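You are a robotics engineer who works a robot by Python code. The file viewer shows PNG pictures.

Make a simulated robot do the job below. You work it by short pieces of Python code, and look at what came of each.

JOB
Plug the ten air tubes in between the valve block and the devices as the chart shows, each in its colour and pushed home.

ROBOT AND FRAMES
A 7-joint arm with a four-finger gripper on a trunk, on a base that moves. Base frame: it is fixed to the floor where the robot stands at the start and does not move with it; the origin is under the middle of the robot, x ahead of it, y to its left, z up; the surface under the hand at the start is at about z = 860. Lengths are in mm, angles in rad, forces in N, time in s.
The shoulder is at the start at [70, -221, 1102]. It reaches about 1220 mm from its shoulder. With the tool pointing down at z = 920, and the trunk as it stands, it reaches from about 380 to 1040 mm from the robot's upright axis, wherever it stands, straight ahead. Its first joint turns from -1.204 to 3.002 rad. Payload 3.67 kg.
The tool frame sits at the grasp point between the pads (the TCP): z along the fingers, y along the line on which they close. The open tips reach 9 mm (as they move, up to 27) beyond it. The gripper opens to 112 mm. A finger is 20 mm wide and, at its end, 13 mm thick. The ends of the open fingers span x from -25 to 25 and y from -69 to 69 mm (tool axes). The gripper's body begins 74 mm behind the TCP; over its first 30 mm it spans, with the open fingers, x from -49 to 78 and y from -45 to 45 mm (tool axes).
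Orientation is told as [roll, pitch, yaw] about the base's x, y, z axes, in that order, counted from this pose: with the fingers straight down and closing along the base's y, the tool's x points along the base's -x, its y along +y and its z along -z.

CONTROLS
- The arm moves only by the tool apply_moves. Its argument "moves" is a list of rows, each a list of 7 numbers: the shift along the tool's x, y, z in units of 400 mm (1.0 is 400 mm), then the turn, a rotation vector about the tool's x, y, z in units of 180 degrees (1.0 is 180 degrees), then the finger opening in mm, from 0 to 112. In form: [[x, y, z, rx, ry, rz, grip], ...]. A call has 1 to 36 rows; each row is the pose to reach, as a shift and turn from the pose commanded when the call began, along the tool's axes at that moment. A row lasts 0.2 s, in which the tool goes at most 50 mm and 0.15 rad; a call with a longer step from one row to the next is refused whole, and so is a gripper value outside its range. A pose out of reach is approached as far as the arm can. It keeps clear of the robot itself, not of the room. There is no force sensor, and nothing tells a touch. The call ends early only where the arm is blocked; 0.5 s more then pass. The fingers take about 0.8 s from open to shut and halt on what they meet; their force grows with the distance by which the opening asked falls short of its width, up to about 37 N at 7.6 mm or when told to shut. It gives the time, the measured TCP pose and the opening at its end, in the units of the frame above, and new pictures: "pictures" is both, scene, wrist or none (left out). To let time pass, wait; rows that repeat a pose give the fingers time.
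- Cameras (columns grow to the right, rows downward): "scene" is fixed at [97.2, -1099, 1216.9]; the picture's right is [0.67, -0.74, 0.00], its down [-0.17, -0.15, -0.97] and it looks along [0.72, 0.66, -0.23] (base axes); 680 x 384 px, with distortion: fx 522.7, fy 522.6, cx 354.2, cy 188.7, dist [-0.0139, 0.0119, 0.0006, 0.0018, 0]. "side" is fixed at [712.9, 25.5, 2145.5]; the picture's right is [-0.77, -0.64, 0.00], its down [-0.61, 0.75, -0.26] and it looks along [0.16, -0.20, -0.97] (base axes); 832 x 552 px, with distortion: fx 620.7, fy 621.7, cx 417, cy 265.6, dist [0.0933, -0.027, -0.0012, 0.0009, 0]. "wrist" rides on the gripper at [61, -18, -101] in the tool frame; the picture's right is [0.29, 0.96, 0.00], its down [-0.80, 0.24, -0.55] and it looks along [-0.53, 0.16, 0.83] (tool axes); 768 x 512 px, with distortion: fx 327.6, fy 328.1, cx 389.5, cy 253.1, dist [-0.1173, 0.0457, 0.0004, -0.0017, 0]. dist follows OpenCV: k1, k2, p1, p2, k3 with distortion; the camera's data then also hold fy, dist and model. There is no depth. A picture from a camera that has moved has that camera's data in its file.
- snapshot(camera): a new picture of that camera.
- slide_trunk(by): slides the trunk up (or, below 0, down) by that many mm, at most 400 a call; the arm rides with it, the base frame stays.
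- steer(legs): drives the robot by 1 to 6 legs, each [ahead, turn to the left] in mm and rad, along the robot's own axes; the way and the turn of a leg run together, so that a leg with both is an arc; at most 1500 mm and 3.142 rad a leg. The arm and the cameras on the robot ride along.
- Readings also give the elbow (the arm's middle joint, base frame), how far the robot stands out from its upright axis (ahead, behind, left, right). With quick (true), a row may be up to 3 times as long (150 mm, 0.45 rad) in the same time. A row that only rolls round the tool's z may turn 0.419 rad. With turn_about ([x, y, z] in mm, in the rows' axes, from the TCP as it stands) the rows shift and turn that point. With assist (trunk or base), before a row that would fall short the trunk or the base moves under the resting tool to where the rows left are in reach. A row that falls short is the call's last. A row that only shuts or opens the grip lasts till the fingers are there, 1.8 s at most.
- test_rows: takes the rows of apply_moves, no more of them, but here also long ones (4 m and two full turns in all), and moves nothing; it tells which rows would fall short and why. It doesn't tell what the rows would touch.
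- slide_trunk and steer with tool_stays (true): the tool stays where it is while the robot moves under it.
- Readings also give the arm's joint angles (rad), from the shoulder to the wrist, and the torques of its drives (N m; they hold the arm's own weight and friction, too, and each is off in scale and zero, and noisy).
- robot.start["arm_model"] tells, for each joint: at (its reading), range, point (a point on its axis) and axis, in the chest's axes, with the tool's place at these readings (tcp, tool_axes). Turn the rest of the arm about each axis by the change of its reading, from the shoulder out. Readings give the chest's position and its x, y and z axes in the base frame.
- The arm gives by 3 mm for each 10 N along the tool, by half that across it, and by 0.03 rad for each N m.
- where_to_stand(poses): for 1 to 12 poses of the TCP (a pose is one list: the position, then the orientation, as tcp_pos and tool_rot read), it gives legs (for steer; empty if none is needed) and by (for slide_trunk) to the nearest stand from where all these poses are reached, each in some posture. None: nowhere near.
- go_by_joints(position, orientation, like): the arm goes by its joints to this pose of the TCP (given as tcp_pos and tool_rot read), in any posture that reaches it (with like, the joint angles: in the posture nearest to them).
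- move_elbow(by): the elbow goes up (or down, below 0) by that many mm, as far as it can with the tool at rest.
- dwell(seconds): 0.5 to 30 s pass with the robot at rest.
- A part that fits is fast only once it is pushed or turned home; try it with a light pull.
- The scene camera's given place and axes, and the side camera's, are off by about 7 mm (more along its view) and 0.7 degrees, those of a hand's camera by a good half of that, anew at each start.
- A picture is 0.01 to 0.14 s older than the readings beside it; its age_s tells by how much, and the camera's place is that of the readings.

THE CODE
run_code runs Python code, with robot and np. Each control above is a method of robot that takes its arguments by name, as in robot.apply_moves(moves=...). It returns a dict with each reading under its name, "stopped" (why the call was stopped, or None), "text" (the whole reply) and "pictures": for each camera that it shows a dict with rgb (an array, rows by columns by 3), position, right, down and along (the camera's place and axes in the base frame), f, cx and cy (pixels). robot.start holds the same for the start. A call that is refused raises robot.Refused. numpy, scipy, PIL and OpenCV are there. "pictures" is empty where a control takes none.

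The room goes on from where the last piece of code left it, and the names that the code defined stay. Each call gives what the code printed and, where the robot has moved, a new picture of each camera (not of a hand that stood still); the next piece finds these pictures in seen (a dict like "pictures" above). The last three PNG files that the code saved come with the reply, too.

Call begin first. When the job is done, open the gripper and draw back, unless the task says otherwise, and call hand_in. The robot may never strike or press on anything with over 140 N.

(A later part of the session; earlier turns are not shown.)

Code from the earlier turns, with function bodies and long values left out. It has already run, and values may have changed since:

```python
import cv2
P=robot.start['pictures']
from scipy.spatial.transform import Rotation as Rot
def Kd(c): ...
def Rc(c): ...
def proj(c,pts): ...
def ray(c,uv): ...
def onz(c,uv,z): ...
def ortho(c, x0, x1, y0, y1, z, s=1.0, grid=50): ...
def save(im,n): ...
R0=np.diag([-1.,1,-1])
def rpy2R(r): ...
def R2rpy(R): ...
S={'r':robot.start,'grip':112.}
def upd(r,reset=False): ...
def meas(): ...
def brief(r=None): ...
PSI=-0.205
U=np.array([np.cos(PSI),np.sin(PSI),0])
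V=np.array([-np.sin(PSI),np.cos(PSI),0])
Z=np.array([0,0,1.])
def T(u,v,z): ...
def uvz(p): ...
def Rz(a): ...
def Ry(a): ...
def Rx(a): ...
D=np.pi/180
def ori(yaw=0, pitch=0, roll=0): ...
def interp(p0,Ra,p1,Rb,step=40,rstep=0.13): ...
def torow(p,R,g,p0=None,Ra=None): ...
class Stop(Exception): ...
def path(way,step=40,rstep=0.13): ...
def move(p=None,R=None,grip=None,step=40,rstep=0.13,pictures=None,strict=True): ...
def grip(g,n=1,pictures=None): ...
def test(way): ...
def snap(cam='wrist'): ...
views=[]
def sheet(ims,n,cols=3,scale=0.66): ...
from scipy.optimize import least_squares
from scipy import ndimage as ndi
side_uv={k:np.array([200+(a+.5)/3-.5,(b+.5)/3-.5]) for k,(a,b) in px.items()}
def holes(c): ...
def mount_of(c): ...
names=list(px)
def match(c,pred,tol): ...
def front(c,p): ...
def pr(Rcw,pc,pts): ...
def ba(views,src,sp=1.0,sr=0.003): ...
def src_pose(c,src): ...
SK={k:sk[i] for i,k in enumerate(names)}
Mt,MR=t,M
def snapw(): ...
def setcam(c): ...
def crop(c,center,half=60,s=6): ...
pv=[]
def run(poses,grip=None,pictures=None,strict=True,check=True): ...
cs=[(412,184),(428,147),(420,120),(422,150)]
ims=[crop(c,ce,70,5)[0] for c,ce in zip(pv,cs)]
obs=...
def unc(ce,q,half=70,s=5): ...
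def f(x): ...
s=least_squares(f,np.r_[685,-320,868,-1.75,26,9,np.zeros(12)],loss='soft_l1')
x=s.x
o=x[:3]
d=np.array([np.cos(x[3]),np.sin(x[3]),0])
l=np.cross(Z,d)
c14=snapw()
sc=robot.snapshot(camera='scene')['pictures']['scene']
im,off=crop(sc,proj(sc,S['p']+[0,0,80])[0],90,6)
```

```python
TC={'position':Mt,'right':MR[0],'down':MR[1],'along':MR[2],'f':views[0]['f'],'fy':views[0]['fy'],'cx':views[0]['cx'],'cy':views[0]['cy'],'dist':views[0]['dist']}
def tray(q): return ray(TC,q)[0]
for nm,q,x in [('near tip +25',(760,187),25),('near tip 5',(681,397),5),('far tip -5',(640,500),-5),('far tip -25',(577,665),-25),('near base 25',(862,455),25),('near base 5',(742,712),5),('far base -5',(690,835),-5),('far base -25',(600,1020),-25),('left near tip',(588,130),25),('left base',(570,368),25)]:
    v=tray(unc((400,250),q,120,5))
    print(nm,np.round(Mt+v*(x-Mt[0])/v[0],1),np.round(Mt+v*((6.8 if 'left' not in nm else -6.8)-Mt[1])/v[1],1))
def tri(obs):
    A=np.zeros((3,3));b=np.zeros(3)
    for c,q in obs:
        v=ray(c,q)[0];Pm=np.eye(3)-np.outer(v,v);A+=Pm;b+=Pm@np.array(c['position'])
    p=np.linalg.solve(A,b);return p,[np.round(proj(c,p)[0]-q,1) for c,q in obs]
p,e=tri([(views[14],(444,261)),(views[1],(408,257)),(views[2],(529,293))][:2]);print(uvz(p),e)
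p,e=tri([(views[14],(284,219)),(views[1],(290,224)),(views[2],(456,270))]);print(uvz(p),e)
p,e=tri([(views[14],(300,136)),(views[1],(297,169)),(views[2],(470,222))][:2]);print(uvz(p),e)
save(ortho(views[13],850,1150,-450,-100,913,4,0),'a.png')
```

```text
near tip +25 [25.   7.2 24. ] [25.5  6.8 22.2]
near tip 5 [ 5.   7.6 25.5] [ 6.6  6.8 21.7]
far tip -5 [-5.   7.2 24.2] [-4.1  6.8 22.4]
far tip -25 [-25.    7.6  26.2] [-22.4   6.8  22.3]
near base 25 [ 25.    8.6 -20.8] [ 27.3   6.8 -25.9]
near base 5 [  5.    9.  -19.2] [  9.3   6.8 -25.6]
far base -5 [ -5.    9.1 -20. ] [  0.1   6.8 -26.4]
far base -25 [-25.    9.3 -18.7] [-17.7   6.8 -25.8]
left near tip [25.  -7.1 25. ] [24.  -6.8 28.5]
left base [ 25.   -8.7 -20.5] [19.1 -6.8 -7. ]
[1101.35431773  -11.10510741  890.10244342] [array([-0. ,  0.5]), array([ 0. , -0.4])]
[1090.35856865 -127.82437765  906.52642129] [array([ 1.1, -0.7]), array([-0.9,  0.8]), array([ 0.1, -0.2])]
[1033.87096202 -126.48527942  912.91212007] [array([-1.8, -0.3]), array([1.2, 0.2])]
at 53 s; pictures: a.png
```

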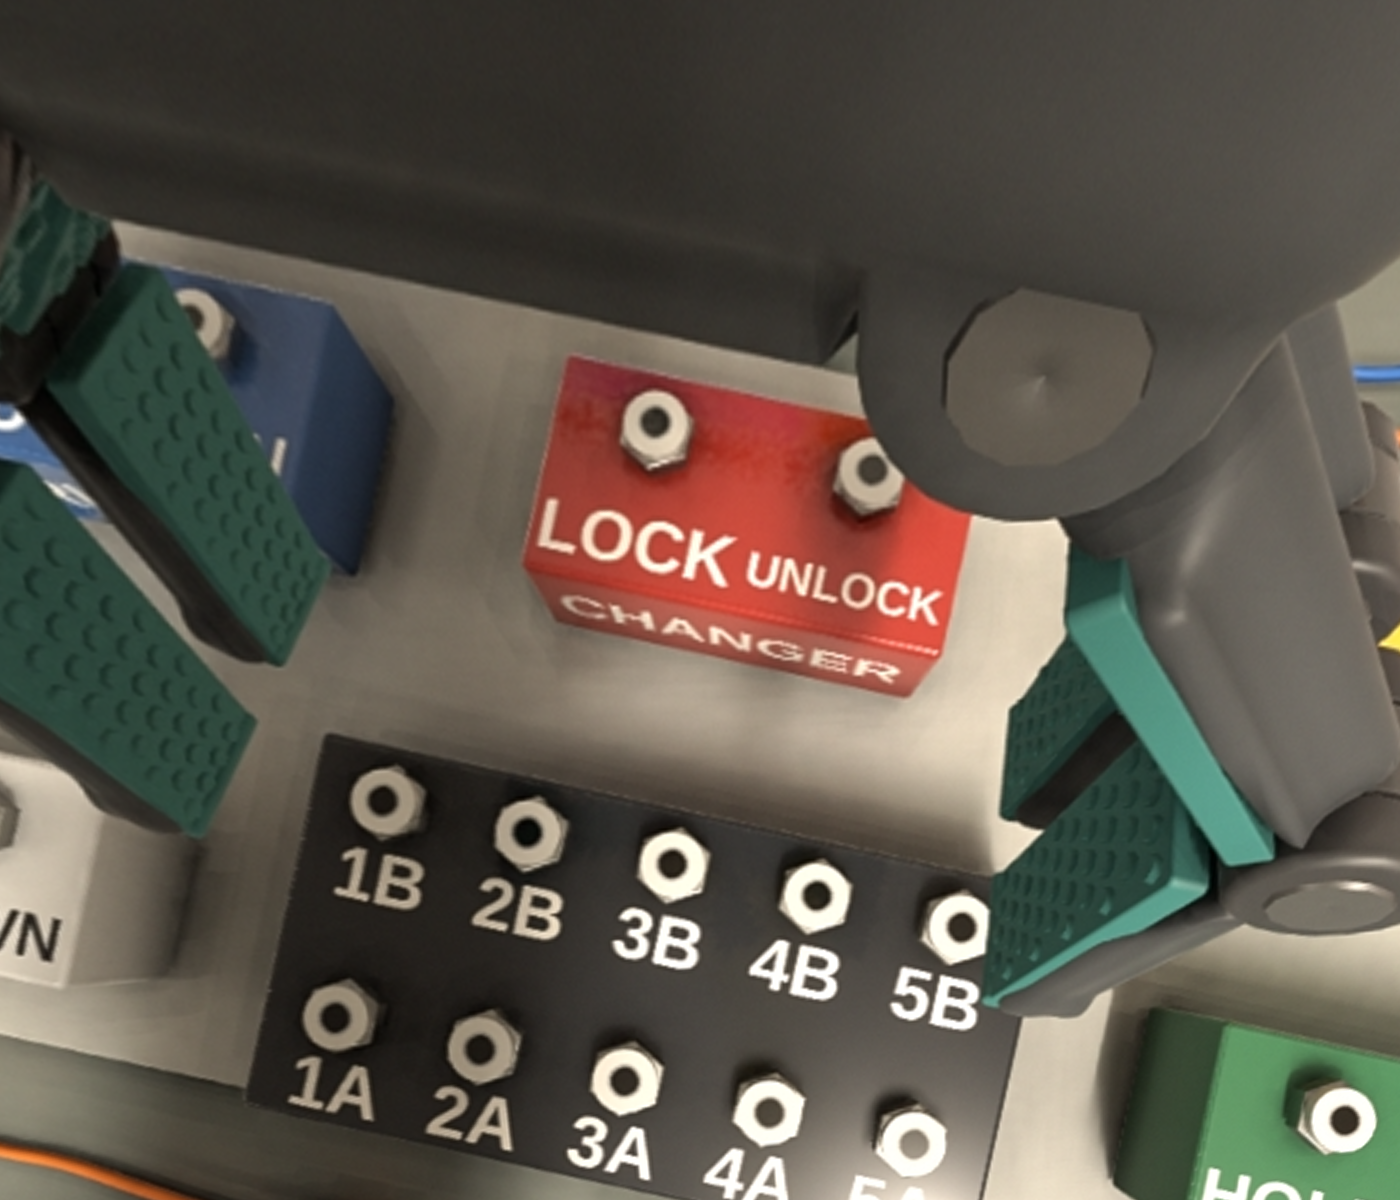

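```python
import pickle
ZT=860.3;PL=26.1;PR=7.95;ZC=867.2
def colness(rgb,col):
    f=rgb.astype('f4')
    return (f[...,0]-f[...,2]) if col=='o' else (f[...,2]-0.6*f[...,0]-0.4*f[...,1])
def colmask(rgb,col):
    h=cv2.cvtColor(rgb,cv2.COLOR_RGB2HSV)
    if col=='o': return (h[...,0]>=5)&(h[...,0]<=19)&(h[...,1]>135)&(h[...,2]>70)
    return (h[...,0]>=100)&(h[...,0]<=118)&(h[...,1]>110)&(h[...,2]>50)
def plugpts(o,Rp):
    # Rp columns: pin direction, lateral (corner), third
    a=np.arange(6)*np.pi/3
    ring=PR*(np.outer(np.cos(a),Rp[:,1])+np.outer(np.sin(a),Rp[:,2]))
    return np.r_[o+ring,o+ring-PL*Rp[:,0]]
def flatR(h):
    d=np.array([np.cos(h),np.sin(h),0]);return np.c_[d,np.cross(Z,d),Z]
def circ(o,Rp,s,r,n=16):
    a=np.arange(n)*2*np.pi/n
    return o+s*Rp[:,0]+r*(np.outer(np.cos(a),Rp[:,1])+np.outer(np.sin(a),Rp[:,2]))
def hull(q): return cv2.convexHull(q.astype('f4'),returnPoints=False).ravel()
def edges(c,col,o,Rp,rng,bad=None):
    q=proj(c,plugpts(o,Rp));h=hull(q);cen=q.mean(0);C=colness(c['rgb'],col);out=[]
    ts=np.arange(-rng-2,rng+2.01,0.25)
    pinh=proj(c,np.r_[circ(o,Rp,0,3.6),circ(o,Rp,16,3.6)]).astype('f4');pinh=cv2.convexHull(pinh)
    bh=proj(c,np.r_[circ(o,Rp,-PL,5),circ(o,Rp,-PL-14,3.5)]).astype('f4');bh=cv2.convexHull(bh)
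    toward=(np.array(c['position'])-o)@Rp[:,0];towb=-(np.array(c['position'])-o+PL*Rp[:,0])@Rp[:,0]
    ref=np.percentile(ndi.map_coordinates(C,(cen+0.5*(q-cen))[:,::-1].T,order=1),60)
    for i,j in zip(h,np.roll(h,-1)):
        e=q[j]-q[i];L=np.linalg.norm(e)
        if L<3: continue
        n=np.array([e[1],-e[0]])/L
        if n@(q[i]-cen)<0:n=-n
        for t in np.arange(1.5,L-1.4,1.5)/L:
            p=q[i]+e*t
            if not(3<p[0]<C.shape[1]-3 and 3<p[1]<C.shape[0]-3): continue
            if toward>0 and cv2.pointPolygonTest(pinh,tuple(map(float,p)),False)>=0: continue
            if towb>0 and cv2.pointPolygonTest(bh,tuple(map(float,p)),False)>=0: continue
            if bad is not None and bad[int(round(p[1])),int(round(p[0]))]: continue
            pr_=ndi.map_coordinates(C,(p+np.outer(ts,n))[:,::-1].T,order=1)
            g=pr_[:-8]-pr_[8:];k=g.argmax()
            if g[k]<0.22*ref or g[k]<12 or k==0 or k==len(g)-1: continue
            a=pr_[max(k-4,0)];b=pr_[min(k+12,len(pr_)-1)]
            if b>0.55*a: continue
            mid=(a+b)/2;seg=pr_[k:k+9];kk=np.nonzero((seg[:-1]>=mid)&(seg[1:]<mid))[0]
            if len(kk)==0: continue
            kk=kk[0];tt=ts[k+kk]+0.25*(seg[kk]-mid)/(seg[kk]-seg[kk+1])
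            out.append((i,j,t,p+n*tt,n))
    return out
def fitplug(cs,col,pose,x0,prior=None,rngs=(6,4,2.5,2),bads=None):
    x=np.array(x0,float)
    for rng in rngs:
        o,Rp=pose(x);E=[edges(c,col,o,Rp,rng,None if bads is None else bads[i]) for i,c in enumerate(cs)]
        if sum(map(len,E))<6: print('few edges');return x,9,0
        A=[(np.array([e[0] for e in Ee]),np.array([e[1] for e in Ee]),np.array([e[2] for e in Ee])[:,None],np.array([e[3] for e in Ee]),np.array([e[4] for e in Ee])) if Ee else None for Ee in E]
        def f(x,pp=True):
            o,Rp=pose(x);res=[]
            for c,a in zip(cs,A):
                if a is None: continue
                q=proj(c,plugpts(o,Rp));i,j,t,p,n=a
                res.append((((1-t)*q[i]+t*q[j]-p)*n).sum(1)/0.5)
            if prior is not None and pp: res.append(prior(x))
            return np.concatenate(res)
        s=least_squares(f,x,loss='cauchy' if rng<5 else 'soft_l1',x_scale='jac');x=s.x
    rr=f(x,False)*.5
    return x,np.median(abs(rr)),len(rr)
def drawplug(c,o,Rp,half=60,s=6,extra=()):
    ce=proj(c,o-8*Rp[:,0])[0];im,(x0,y0,s)=crop(c,ce,half,s);im=im.copy()
    tf=lambda q:((q-[x0,y0]+.5)*s-.5).round().astype(np.int32)
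    q=tf(proj(c,plugpts(o,Rp)))
    for k in range(6):
        for a,b in[(k,(k+1)%6),(k+6,(k+1)%6+6),(k,k+6)]: cv2.line(im,tuple(map(int,q[a])),tuple(map(int,q[b])),(0,255,0),1)
    q=tf(proj(c,np.r_[circ(o,Rp,0,3),circ(o,Rp,15,3),circ(o,Rp,16,2)]));cv2.polylines(im,[cv2.convexHull(q)],True,(255,0,255),1)
    for e in extra: cv2.polylines(im,[tf(proj(c,e))],True,(255,255,0),1)
    return im
def findflat(c,col,u,v,hd,tol=25):
    # hd: rough pin direction in degrees in the table frame; returns front-face centre, heading
    p=T(u,v,ZC);s=2.0;H=60
    im=ortho(c,p[0]-H,p[0]+H,p[1]-H,p[1]+H,ZC,s,0)
    m=cv2.morphologyEx(colmask(im,col).astype('u1'),cv2.MORPH_OPEN,cv2.getStructuringElement(cv2.MORPH_ELLIPSE,(19,19)))
    lab,n=ndi.label(m);best=None
    for i in range(1,n+1):
        r_,c_=np.nonzero(lab==i);xy=np.c_[p[0]+H-r_/s,p[1]+H-c_/s];ce=xy.mean(0);dd=np.linalg.norm(ce-p[:2])
        if best is None or dd<best[0]: best=(dd,ce,xy)
    if best is None or best[0]>tol: raise Exception('no plug blob %s'%(best and best[:2],))
    pose=lambda x:(np.array([x[0],x[1],ZC])+PL/2*flatR(x[2])[:,0],flatR(x[2]))
    res=[]
    for dh in(0,-15,15):
        x,e,n=fitplug([c],col,pose,[best[1][0],best[1][1],PSI+(hd+dh)*D]);res.append((e/max(n,1),x,e,n))
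    _,x,e,n=min(res,key=lambda a:a[0]);o,Rp=pose(x)
    print('plug front',np.round(uvz(o),1),'heading',round((x[2]-PSI)/D,1),'res',round(e,2),n)
    return o,x[2]
ims=[]
for c in pv:
    o,h=findflat(c,'o',736,-155,-90);ims.append(drawplug(c,o,flatR(h)))
sheet(ims,'a.png',2,1)
```

```text
plug front [ 733.4 -167.1  867.2] heading -90.5 res 0.17 97
plug front [ 733.9 -167.5  867.2] heading -90.5 res 0.27 113
plug front [ 733.9 -167.2  867.2] heading -90.6 res 0.11 114
plug front [ 733.8 -167.1  867.2] heading -90.7 res 0.15 101
at 53 s; pictures: a.png
```

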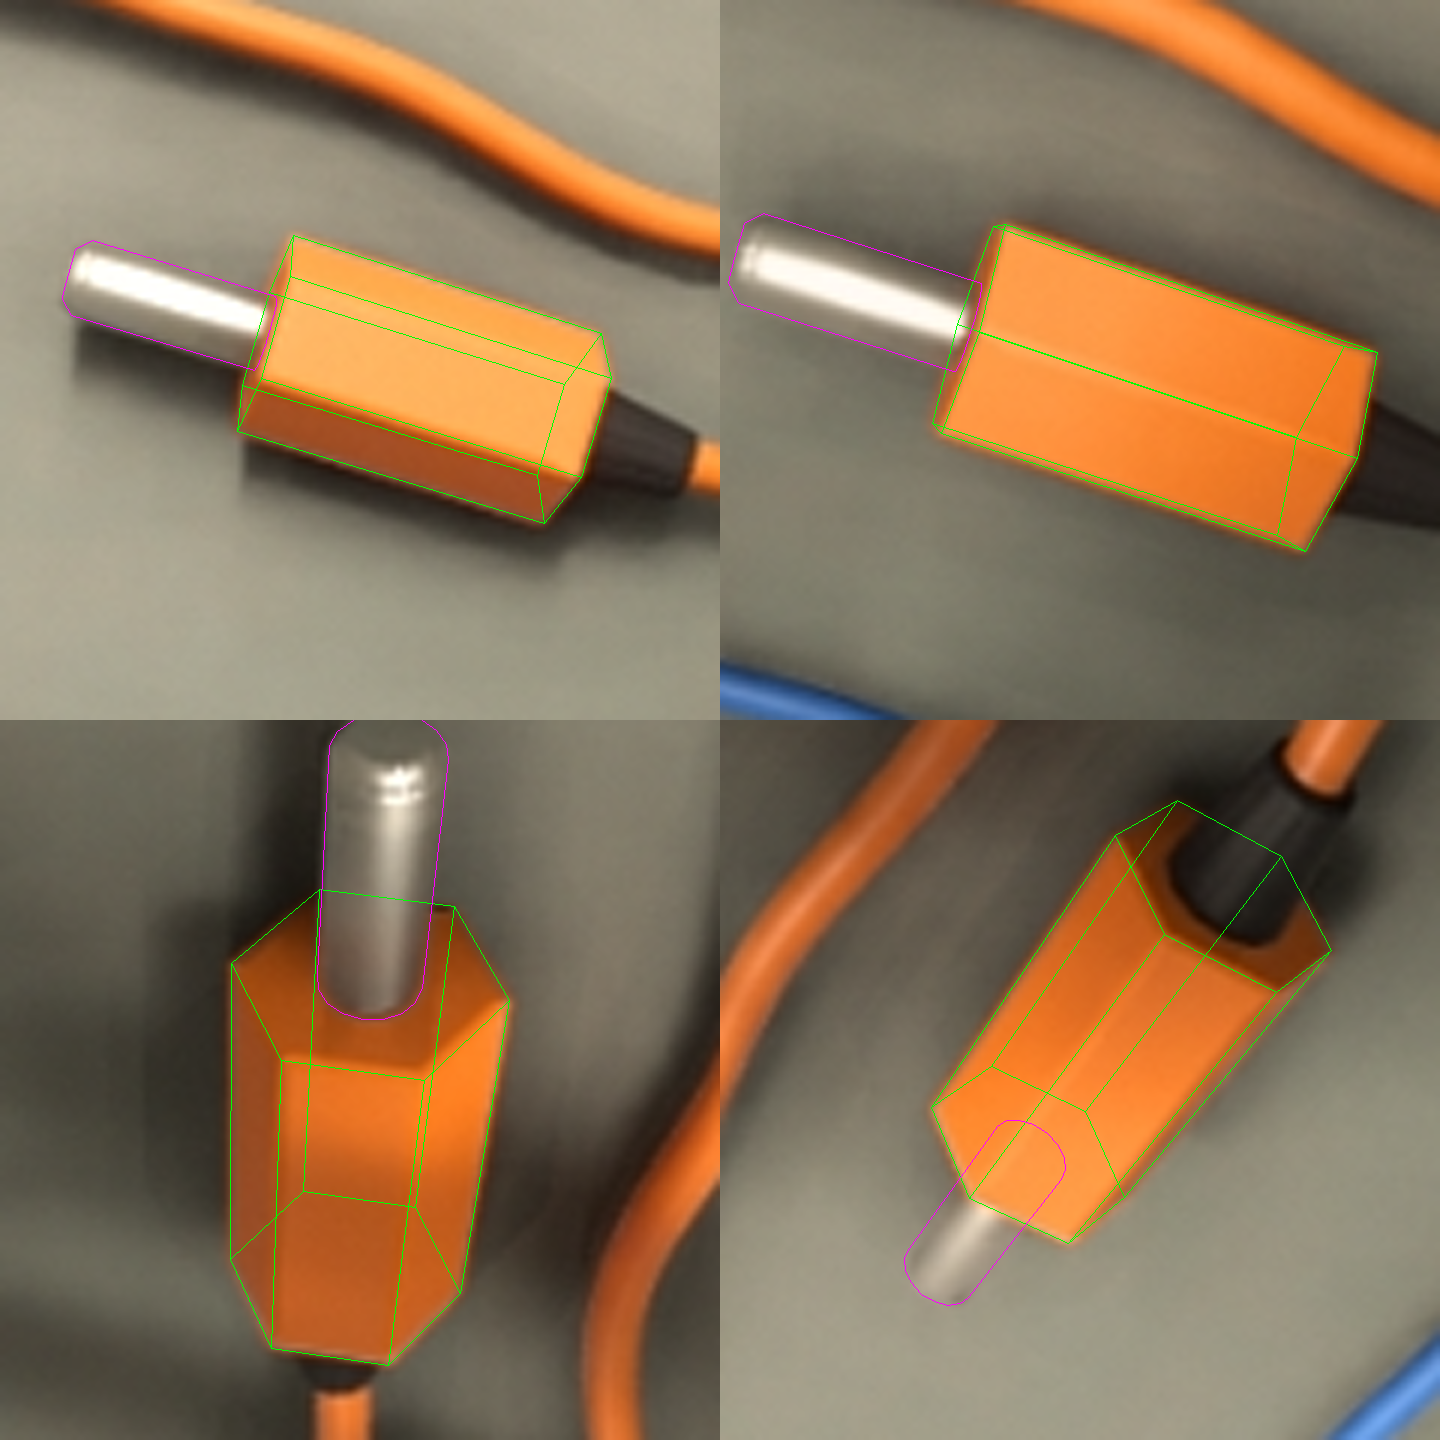

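```python
def refcam(c0,pts,uv):
    def mk(x):
        c=dict(c0);Rn=Rc(c0)@Rot.from_rotvec(x[3:]).as_matrix();c['position']=np.array(c0['position'])+x[:3];c['right'],c['down'],c['along']=Rn;return c
    s=least_squares(lambda x:np.r_[(proj(mk(x),pts)-uv).ravel()/0.3,x[:3]/7,x[3:]/0.012],np.zeros(6),loss='soft_l1')
    print(s.x.round(3),np.abs(s.fun[:-6]).mean()*.3);c=mk(s.x);return {k:c[k] for k in('position','right','down','along')}
SIDE=refcam(P['side'],np.array([SK[k] for k in names]),np.array([side_uv[k] for k in names]))
spx={'UP':(229,535),'DOWN':(267,549),'SHUT':(417,517),'OPEN':(460,529),'LOCK':(565,561),'UNLOCK':(618,576),'SUCK':(746,616),'BLOW':(811,636),'HOLD':(591,667),'FREE':(658,692),'5A':(438,635),'5B':(520,621)}
SCENE=refcam(P['scene'],np.array([SK[k] for k in spx]),np.array([[220+(a+.5)/4-.5,50+(b+.5)/4-.5] for a,b in spx.values()]))
def side(c=None):
    c=dict(c or robot.snapshot(camera='side')['pictures']['side']);c.update(SIDE);return c
def scene(c=None):
    c=dict(c or robot.snapshot(camera='scene')['pictures']['scene']);c.update(SCENE);return c
def tcam(c):
    # camera expressed in the table frame
    c=dict(c);Rt=np.array([U,V,Z])
    for k in('position','right','down','along'): c[k]=Rt@np.array(c[k])
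    return c
def tmap(c=None,z=ZC,box=(600,1320,-720,600),s=1.15,n='map.png'):
    im=ortho(tcam(c or side()),*box,z,s);save(im,n);return im
tmap(side(P['side']))
AM=robot.start['arm_model'];AX=np.array(AM['axis']);AX/=np.linalg.norm(AX,axis=1,keepdims=True);AP=np.array(AM['point']);Q0=np.array(AM['at']);QR=np.array(AM['range'])
def fk(q,chest=None):
    cp,cR=chest or (np.array(S['r']['chest position']),np.array(S['r']['chest axes']).T)
    R=cR.copy();t=cp.copy();pts=[];axs=[]
    for i in range(7):
        pts.append(R@AP[i]+t);axs.append(R@AX[i])
        Ri=Rot.from_rotvec(AX[i]*(q[i]-Q0[i])).as_matrix();t=t+R@(AP[i]-Ri@AP[i]);R=R@Ri
    return R@np.array(AM['tcp'])+t,R@np.array(AM['tool_axes']).T,np.array(pts),np.array(axs)
p,R,_,_=fk(S['r']['joint angles']);print(p-meas()[0],Rot.from_matrix(R.T@meas()[1]).as_rotvec())
ZTIP=25.5
def pickpose(o,h,al=70,s=17,clear=1.0):
    R=Rz(h+np.pi)@Ry(al*D)@R0;d=flatR(h)[:,0]
    c1=o-s*d;c1[2]=ZT+clear
    return c1-R@np.array([-25,0,ZTIP]),R
p,R=pickpose(T(840,-10,ZC),PSI-90*D)
print(uvz(p),test(path([(p+[0,0,110],R),(p,R)]))['text'])
print(robot.where_to_stand(poses=[list(p)+list(R2rpy(R))])['text'])
```

```text
[ 8.730e-01 -5.240e+00 -9.788e+00 -4.000e-03 -0.000e+00  8.000e-03] 0.10276102152918369
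[-3.887 -2.208  0.105 -0.008 -0.008  0.006] 0.12482955115842272
[-0.00773247  0.41652918  1.77576165] [-9.44516029e-04 -5.48904488e-05 -2.25549712e-04]
[840.          22.41165825 893.51382917] every row is in reach
legs: []
by: 0.0
at 53 s; pictures: scene, wrist, side, map.png
```

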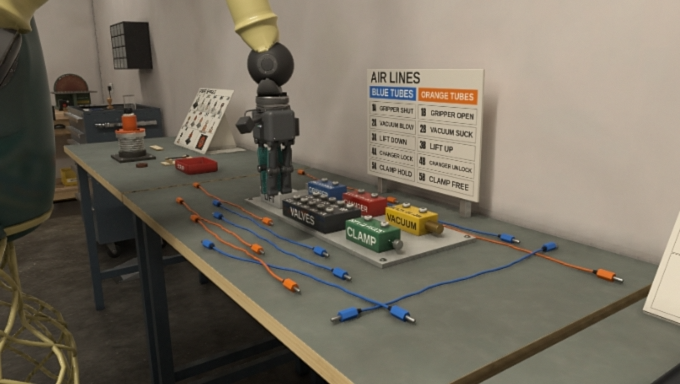

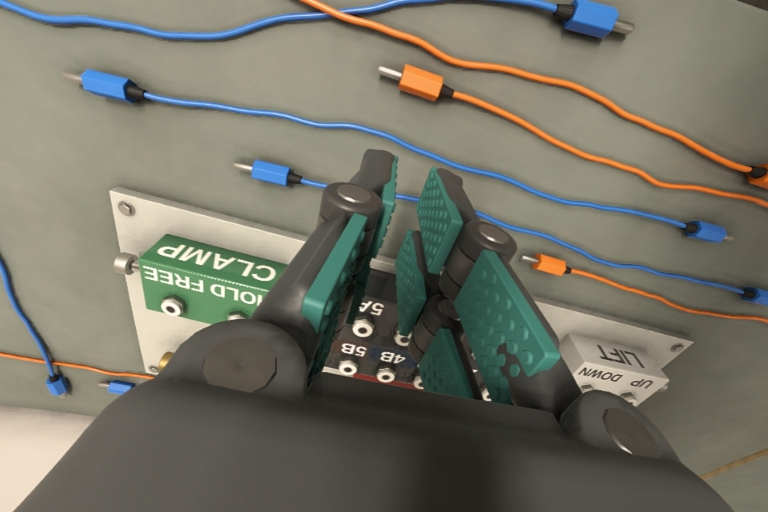

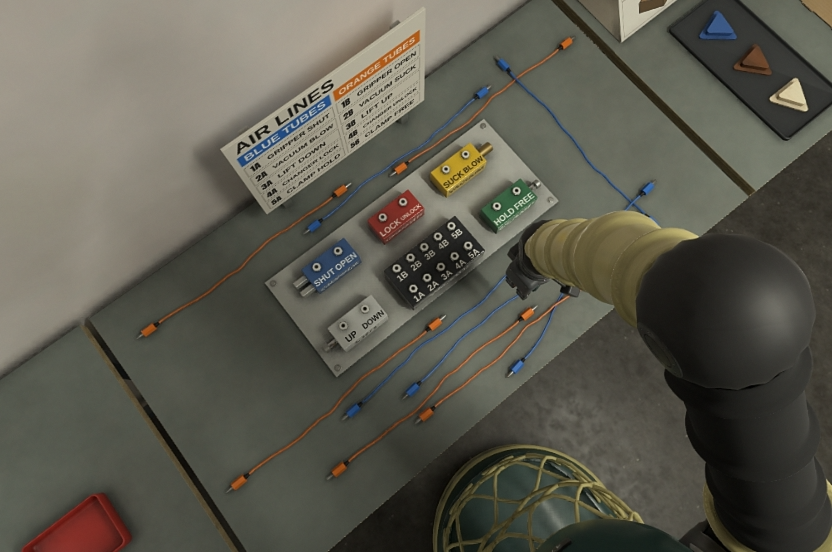

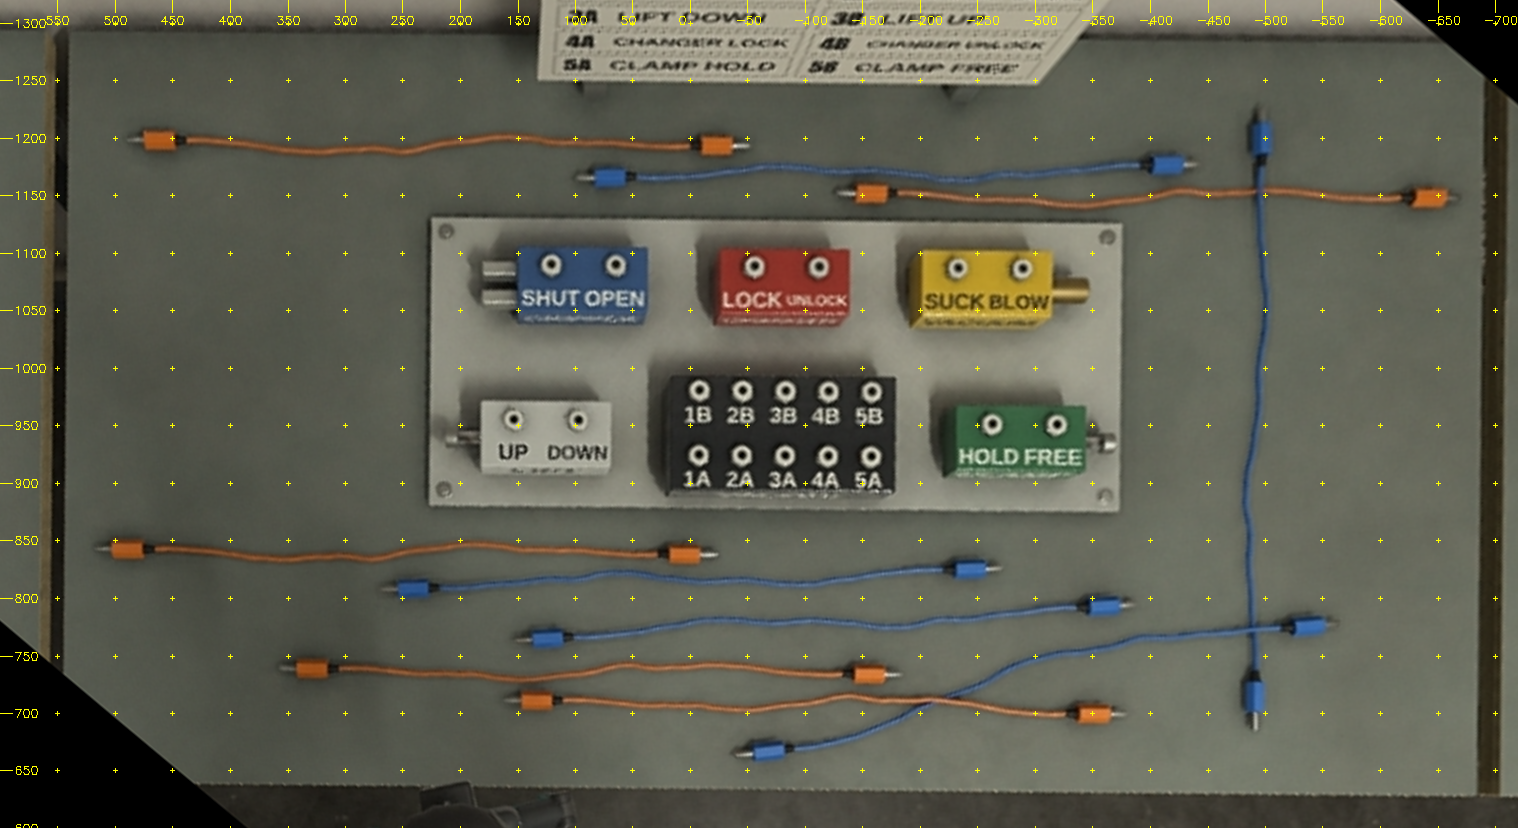

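```python
p,R=pickpose(T(838,-7,ZC),PSI-90*D)
move(p+[0,0,110],R,grip=44);brief()
move(p+[0,0,35],R);brief()
c=snapw();o,h=findflat(c,'o',838,5,-90);save(drawplug(c,o,flatR(h)),'a.png')
```

```text
t 57.4 tcp [824.9, -143.1, 1005.3] rot [0.007, 1.222, 1.367] g 43.7 q [2.166, -0.223, 0.517, 1.88, -1.112, -1.63, -0.131] stopped None
t 58.3 tcp [825.0, -143.6, 931.7] rot [0.003, 1.226, 1.364] g 43.7 q [2.004, -0.209, 0.504, 1.815, -1.185, -1.648, -0.049] stopped None
plug front [837.9  -6.9 867.2] heading -90.8 res 0.09 69
at 58 s; pictures: scene, wrist, side, a.png
```

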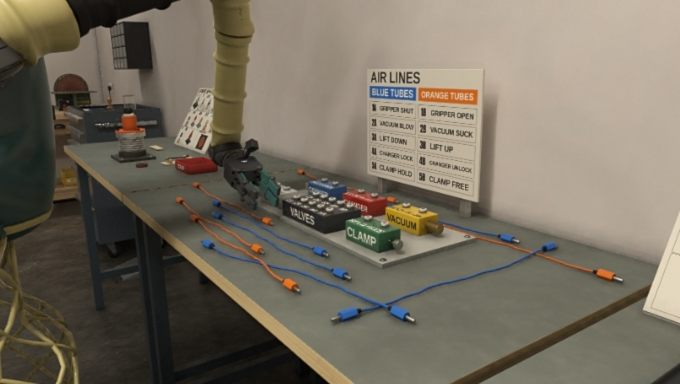

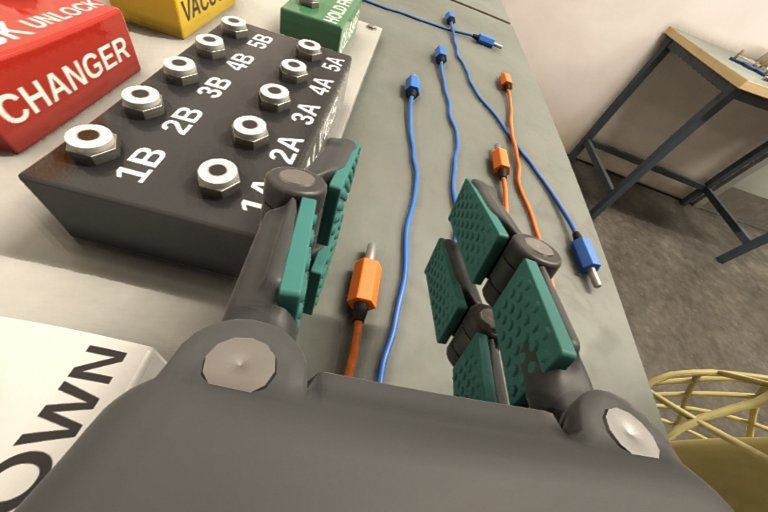

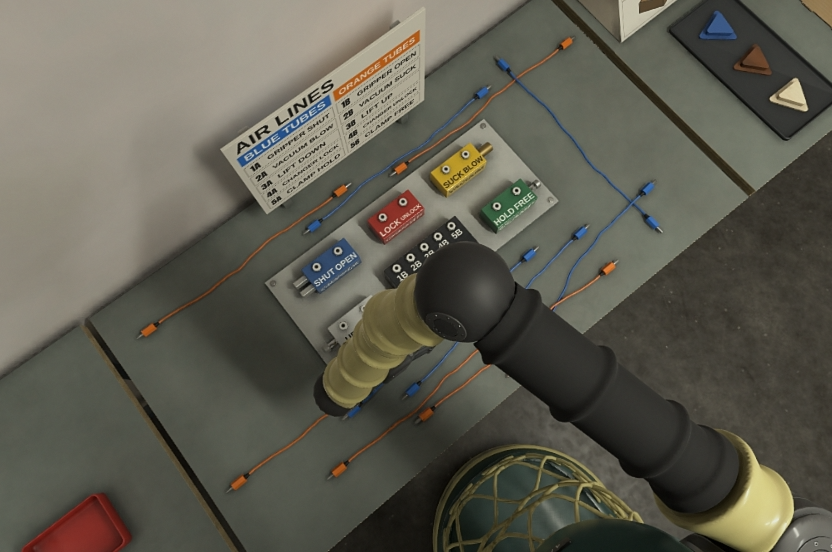

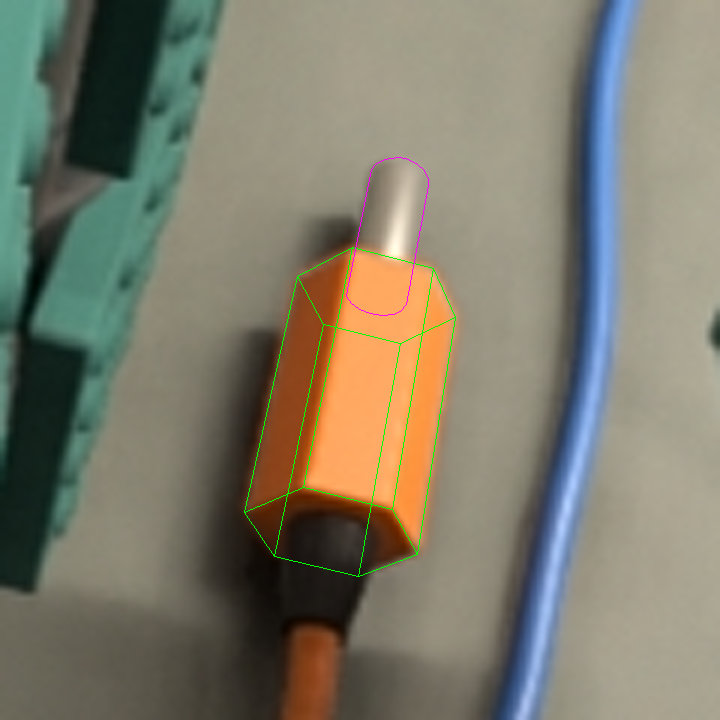

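```python
def sync(c):
    S['p'],S['R']=c['p'].copy(),c['R'].copy()
def err(c,p,R): return np.round(uvz(c['p']-p),2),np.round(Rot.from_matrix(c['R']@R.T).as_rotvec(),4)
p,R=pickpose(o,h);sync(c)
move(p+[0,0,16],R,grip=22);c=snapw();print(err(c,p,R));sync(c)
o2,h2=findflat(c,'o',838,5,-90);p,R=pickpose(o2,h2)
move(p+[0,0,4],R,step=6);c=snapw();print(err(c,p,R));brief()
save(drawplug(c,o2,flatR(h2),90,5),'a.png')
```

```text
(array([ 0.46,  0.83, 14.04]), array([ 0.0015, -0.0012, -0.0006]))
plug front [837.9  -6.2 867.2] heading -91.3 res 0.12 72
(array([-0.17,  0.55,  5.67]), array([-0.0006, -0.0017, -0.0016]))
t 60.3 tcp [827.0, -144.2, 899.1] rot [-0.002, 1.224, 1.339] g 21.4 q [1.948, -0.218, 0.485, 1.775, -1.187, -1.635, -0.03] stopped None
at 60 s; pictures: scene, wrist, side, a.png
```

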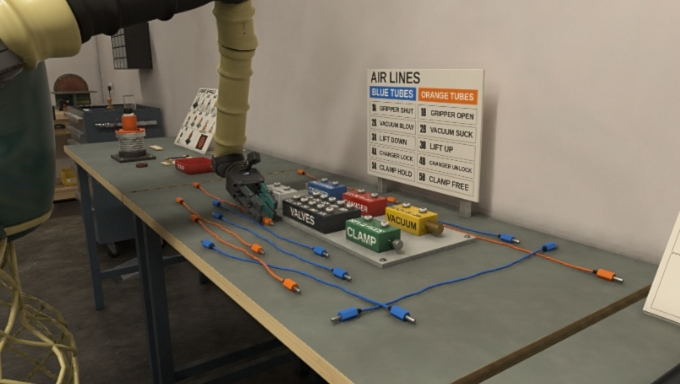

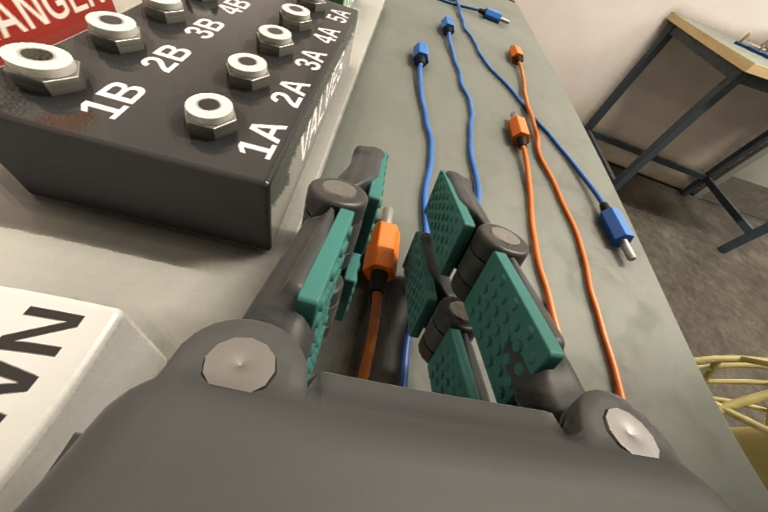

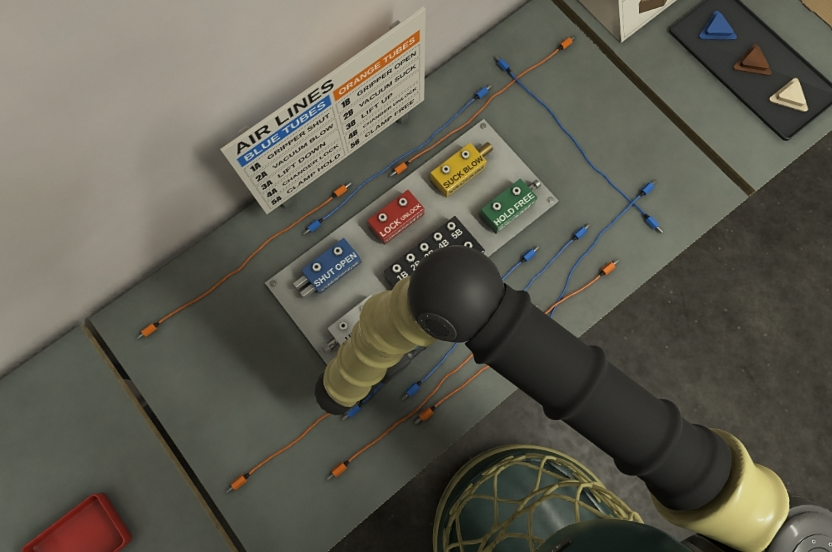

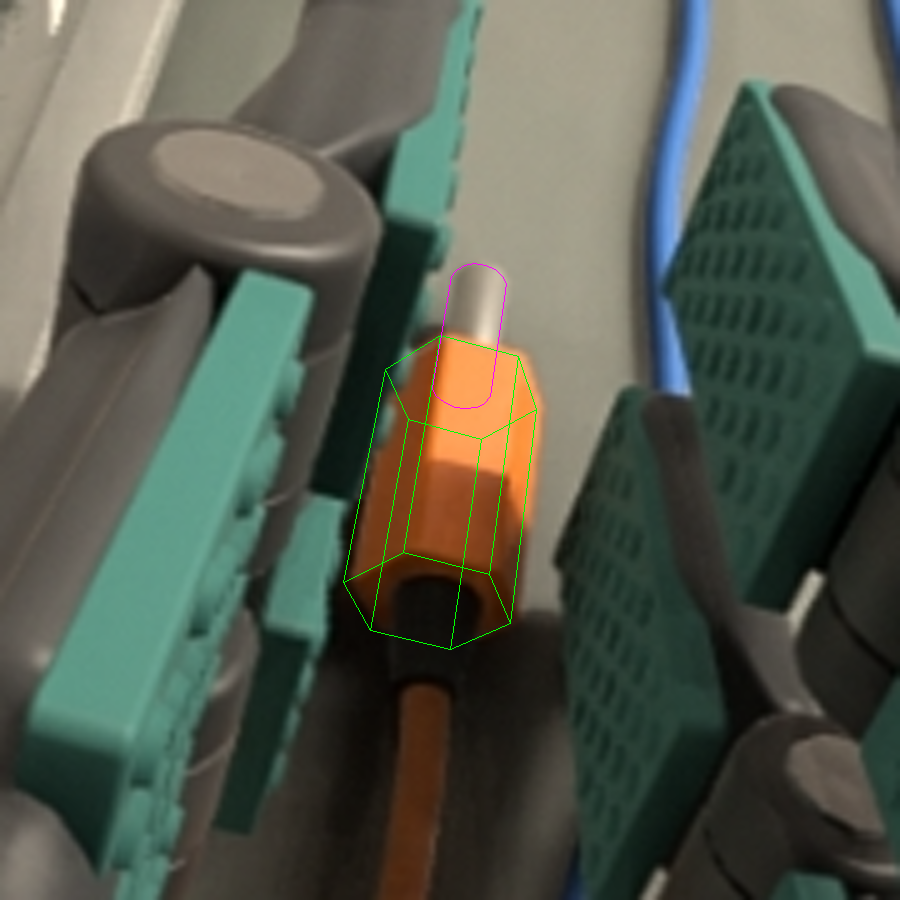

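```python
def loc(c,tol=5,verbose=True):
    p0,Ra=src_pose({**c,**c['raw']},'avg')
    c['p'],c['R']=p0,Ra;setcam(c)
    c['holes']=holes(c)
    m=match(c,{k:(proj(c,SK[k])[0] if front(c,SK[k]) and k not in DONE else np.array([1e4,1e4])) for k in names},tol);c['m']=m
    if not m:
        if verbose: print('loc: no holes')
        return c
    pts=np.array([SK[k] for k in m]);uv=np.array(list(m.values()))
    def f(e):
        R=Rot.from_rotvec(e[3:]).as_matrix()@Ra;p=p0+e[:3]
        return np.r_[(pr(MR@R.T,p+R@Mt,pts)-uv).ravel()/0.15,e[:3]/0.7,e[3:]/0.001]
    s=least_squares(f,np.zeros(6),loss='soft_l1',x_scale=[1,1,1,.001,.001,.001]);e=s.x
    c['p']=p0+e[:3];c['R']=Rot.from_rotvec(e[3:]).as_matrix()@Ra;setcam(c)
    if verbose: print('loc',list(m),'corr',np.round(uvz(e[:3]),2),np.round(e[3:],4),'res',np.round(np.abs(s.fun[:-6]).max()*.15,2))
    return c
DONE={}
loc(c);print(err(c,p,R))
o3,h3=findflat(c,'o',838,5,-90)
sync(c);p,R=pickpose(o3,h3)
move(p,R,step=3);c=loc(snapw());print(err(c,p,R));brief()
o4,h4=findflat(c,'o',838,5,-90);cpre=c
grip(0);c=loc(snapw());print(err(c,p,R));brief();cg=c
sheet([drawplug(cpre,o4,flatR(h4),70,5),drawplug(c,o4,flatR(h4),70,5)],'a.png',2,1)
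```

```text
loc ['1A'] corr [ 0.55 -0.15  0.9 ] [-0.     -0.0001  0.    ] res 0.01
(array([0.38, 0.4 , 6.57]), array([-0.0007, -0.0018, -0.0016]))
plug front [837.5  -7.6 867.2] heading -91.9 res 0.21 64
loc: no holes
(array([0.3 , 0.17, 0.76]), array([-0.0038,  0.0045,  0.001 ]))
t 61.2 tcp [825.4, -146.0, 893.9] rot [0.01, 1.227, 1.343] g 21.1 q [1.937, -0.222, 0.478, 1.765, -1.18, -1.639, -0.033] stopped None
plug front [838.5  -6.9 867.2] heading -91.6 res 0.19 52
loc: no holes
(array([-1.73,  1.26,  0.57]), array([-0.0031,  0.0102, -0.0007]))
t 61.7 tcp [825.1, -144.7, 894.1] rot [0.027, 1.228, 1.357] g 16.1 q [1.936, -0.222, 0.478, 1.763, -1.176, -1.641, -0.037] stopped None
at 62 s; pictures: scene, wrist, side, a.png
```

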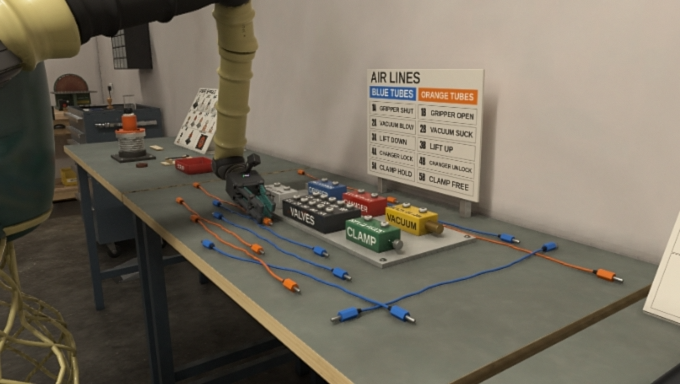

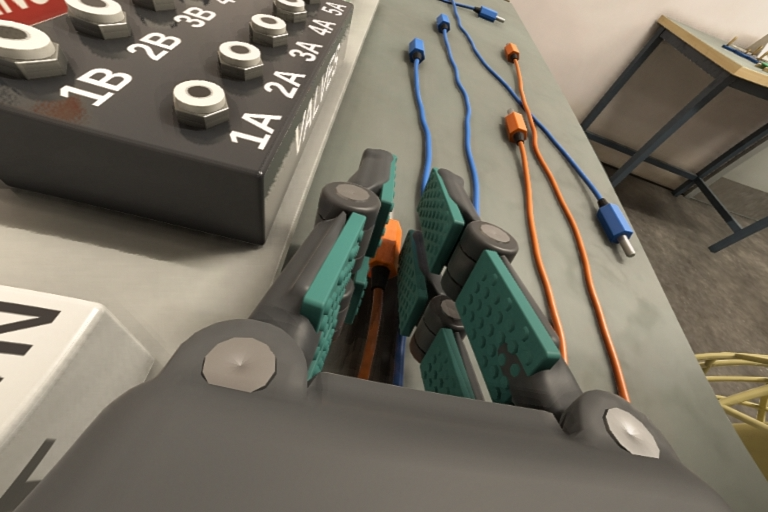

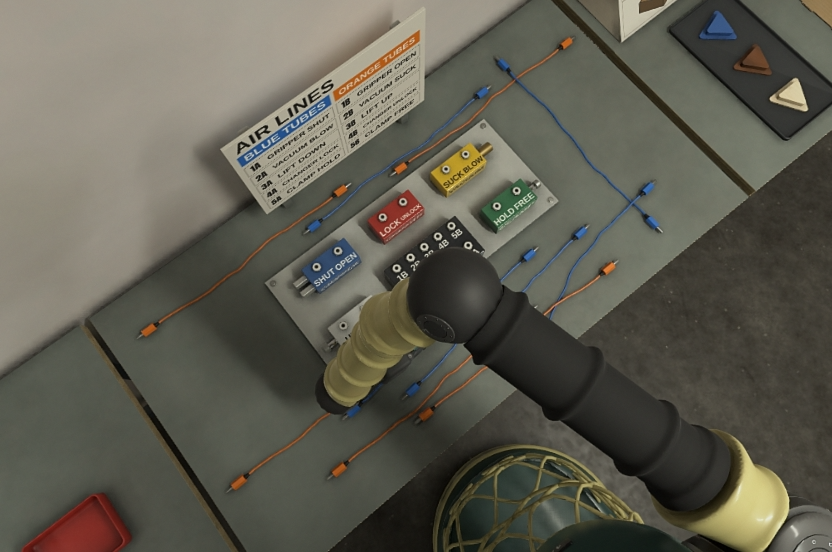

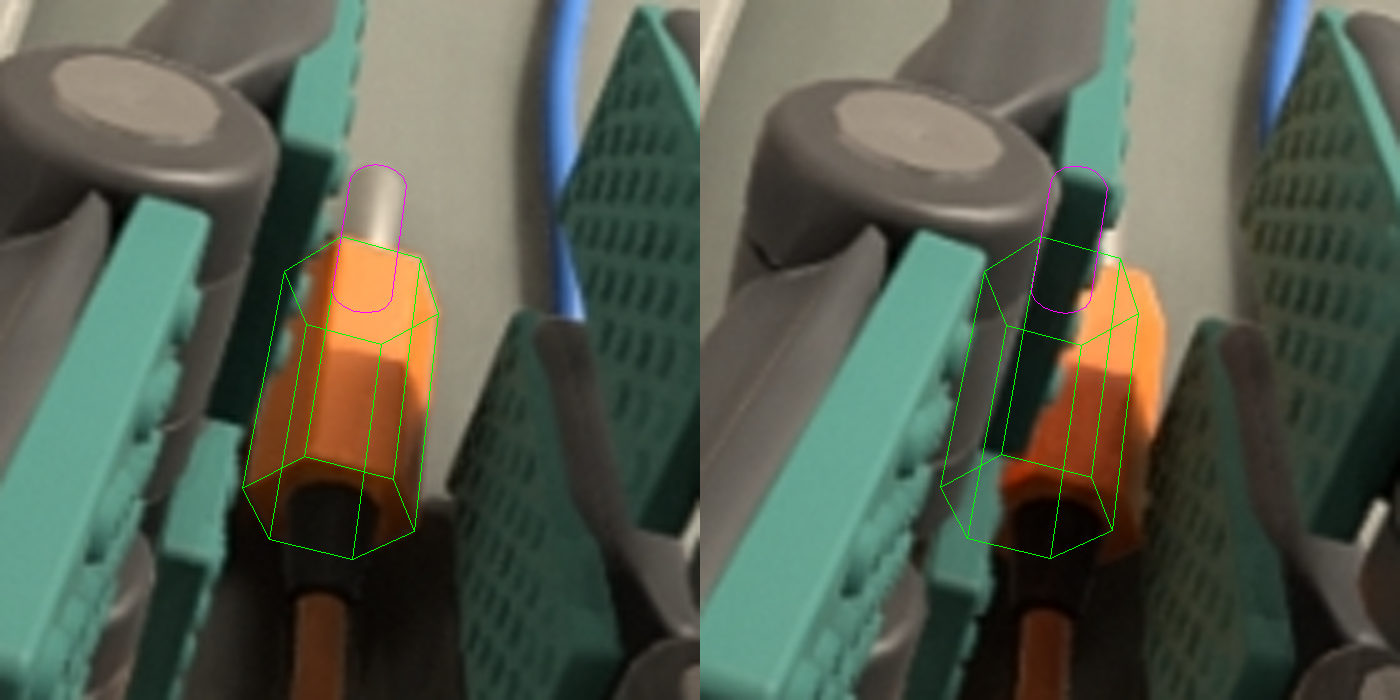

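```python
move(S['p']+[0,0,40],step=10);c1=loc(snapw());brief()
move(S['p']+[0,0,60],step=20);c2=loc(snapw());brief()
sheet([crop(c,(392,240),55,7)[0] for c in(c1,c2)],'a.png',2,1)
sc=scene();save(crop(sc,proj(sc,S['p'])[0],70,8)[0],'b.png')
```

```text
loc ['1B', '2B', '1A', '2A'] corr [ 0.45 -0.47  0.15] [-0.0001  0.0003 -0.    ] res 0.06
t 63.0 tcp [826.8, -146.4, 932.4] rot [-0.002, 1.22, 1.332] g 16.1 q [2.005, -0.204, 0.503, 1.808, -1.166, -1.648, -0.047] stopped None
loc ['1B', '2B', '3B', '4B', '5B', '1A', '2A', '3A', '4A', '5A', 'UNLOCK'] corr [ 0.75 -0.44  0.4 ] [ 0.0004 -0.0006  0.001 ] res 0.14
t 64.0 tcp [825.9, -147.1, 991.4] rot [-0.001, 1.22, 1.331] g 16.1 q [2.107, -0.171, 0.546, 1.857, -1.141, -1.684, -0.089] stopped None
at 64 s; pictures: scene, wrist, side, a.png, b.png
```

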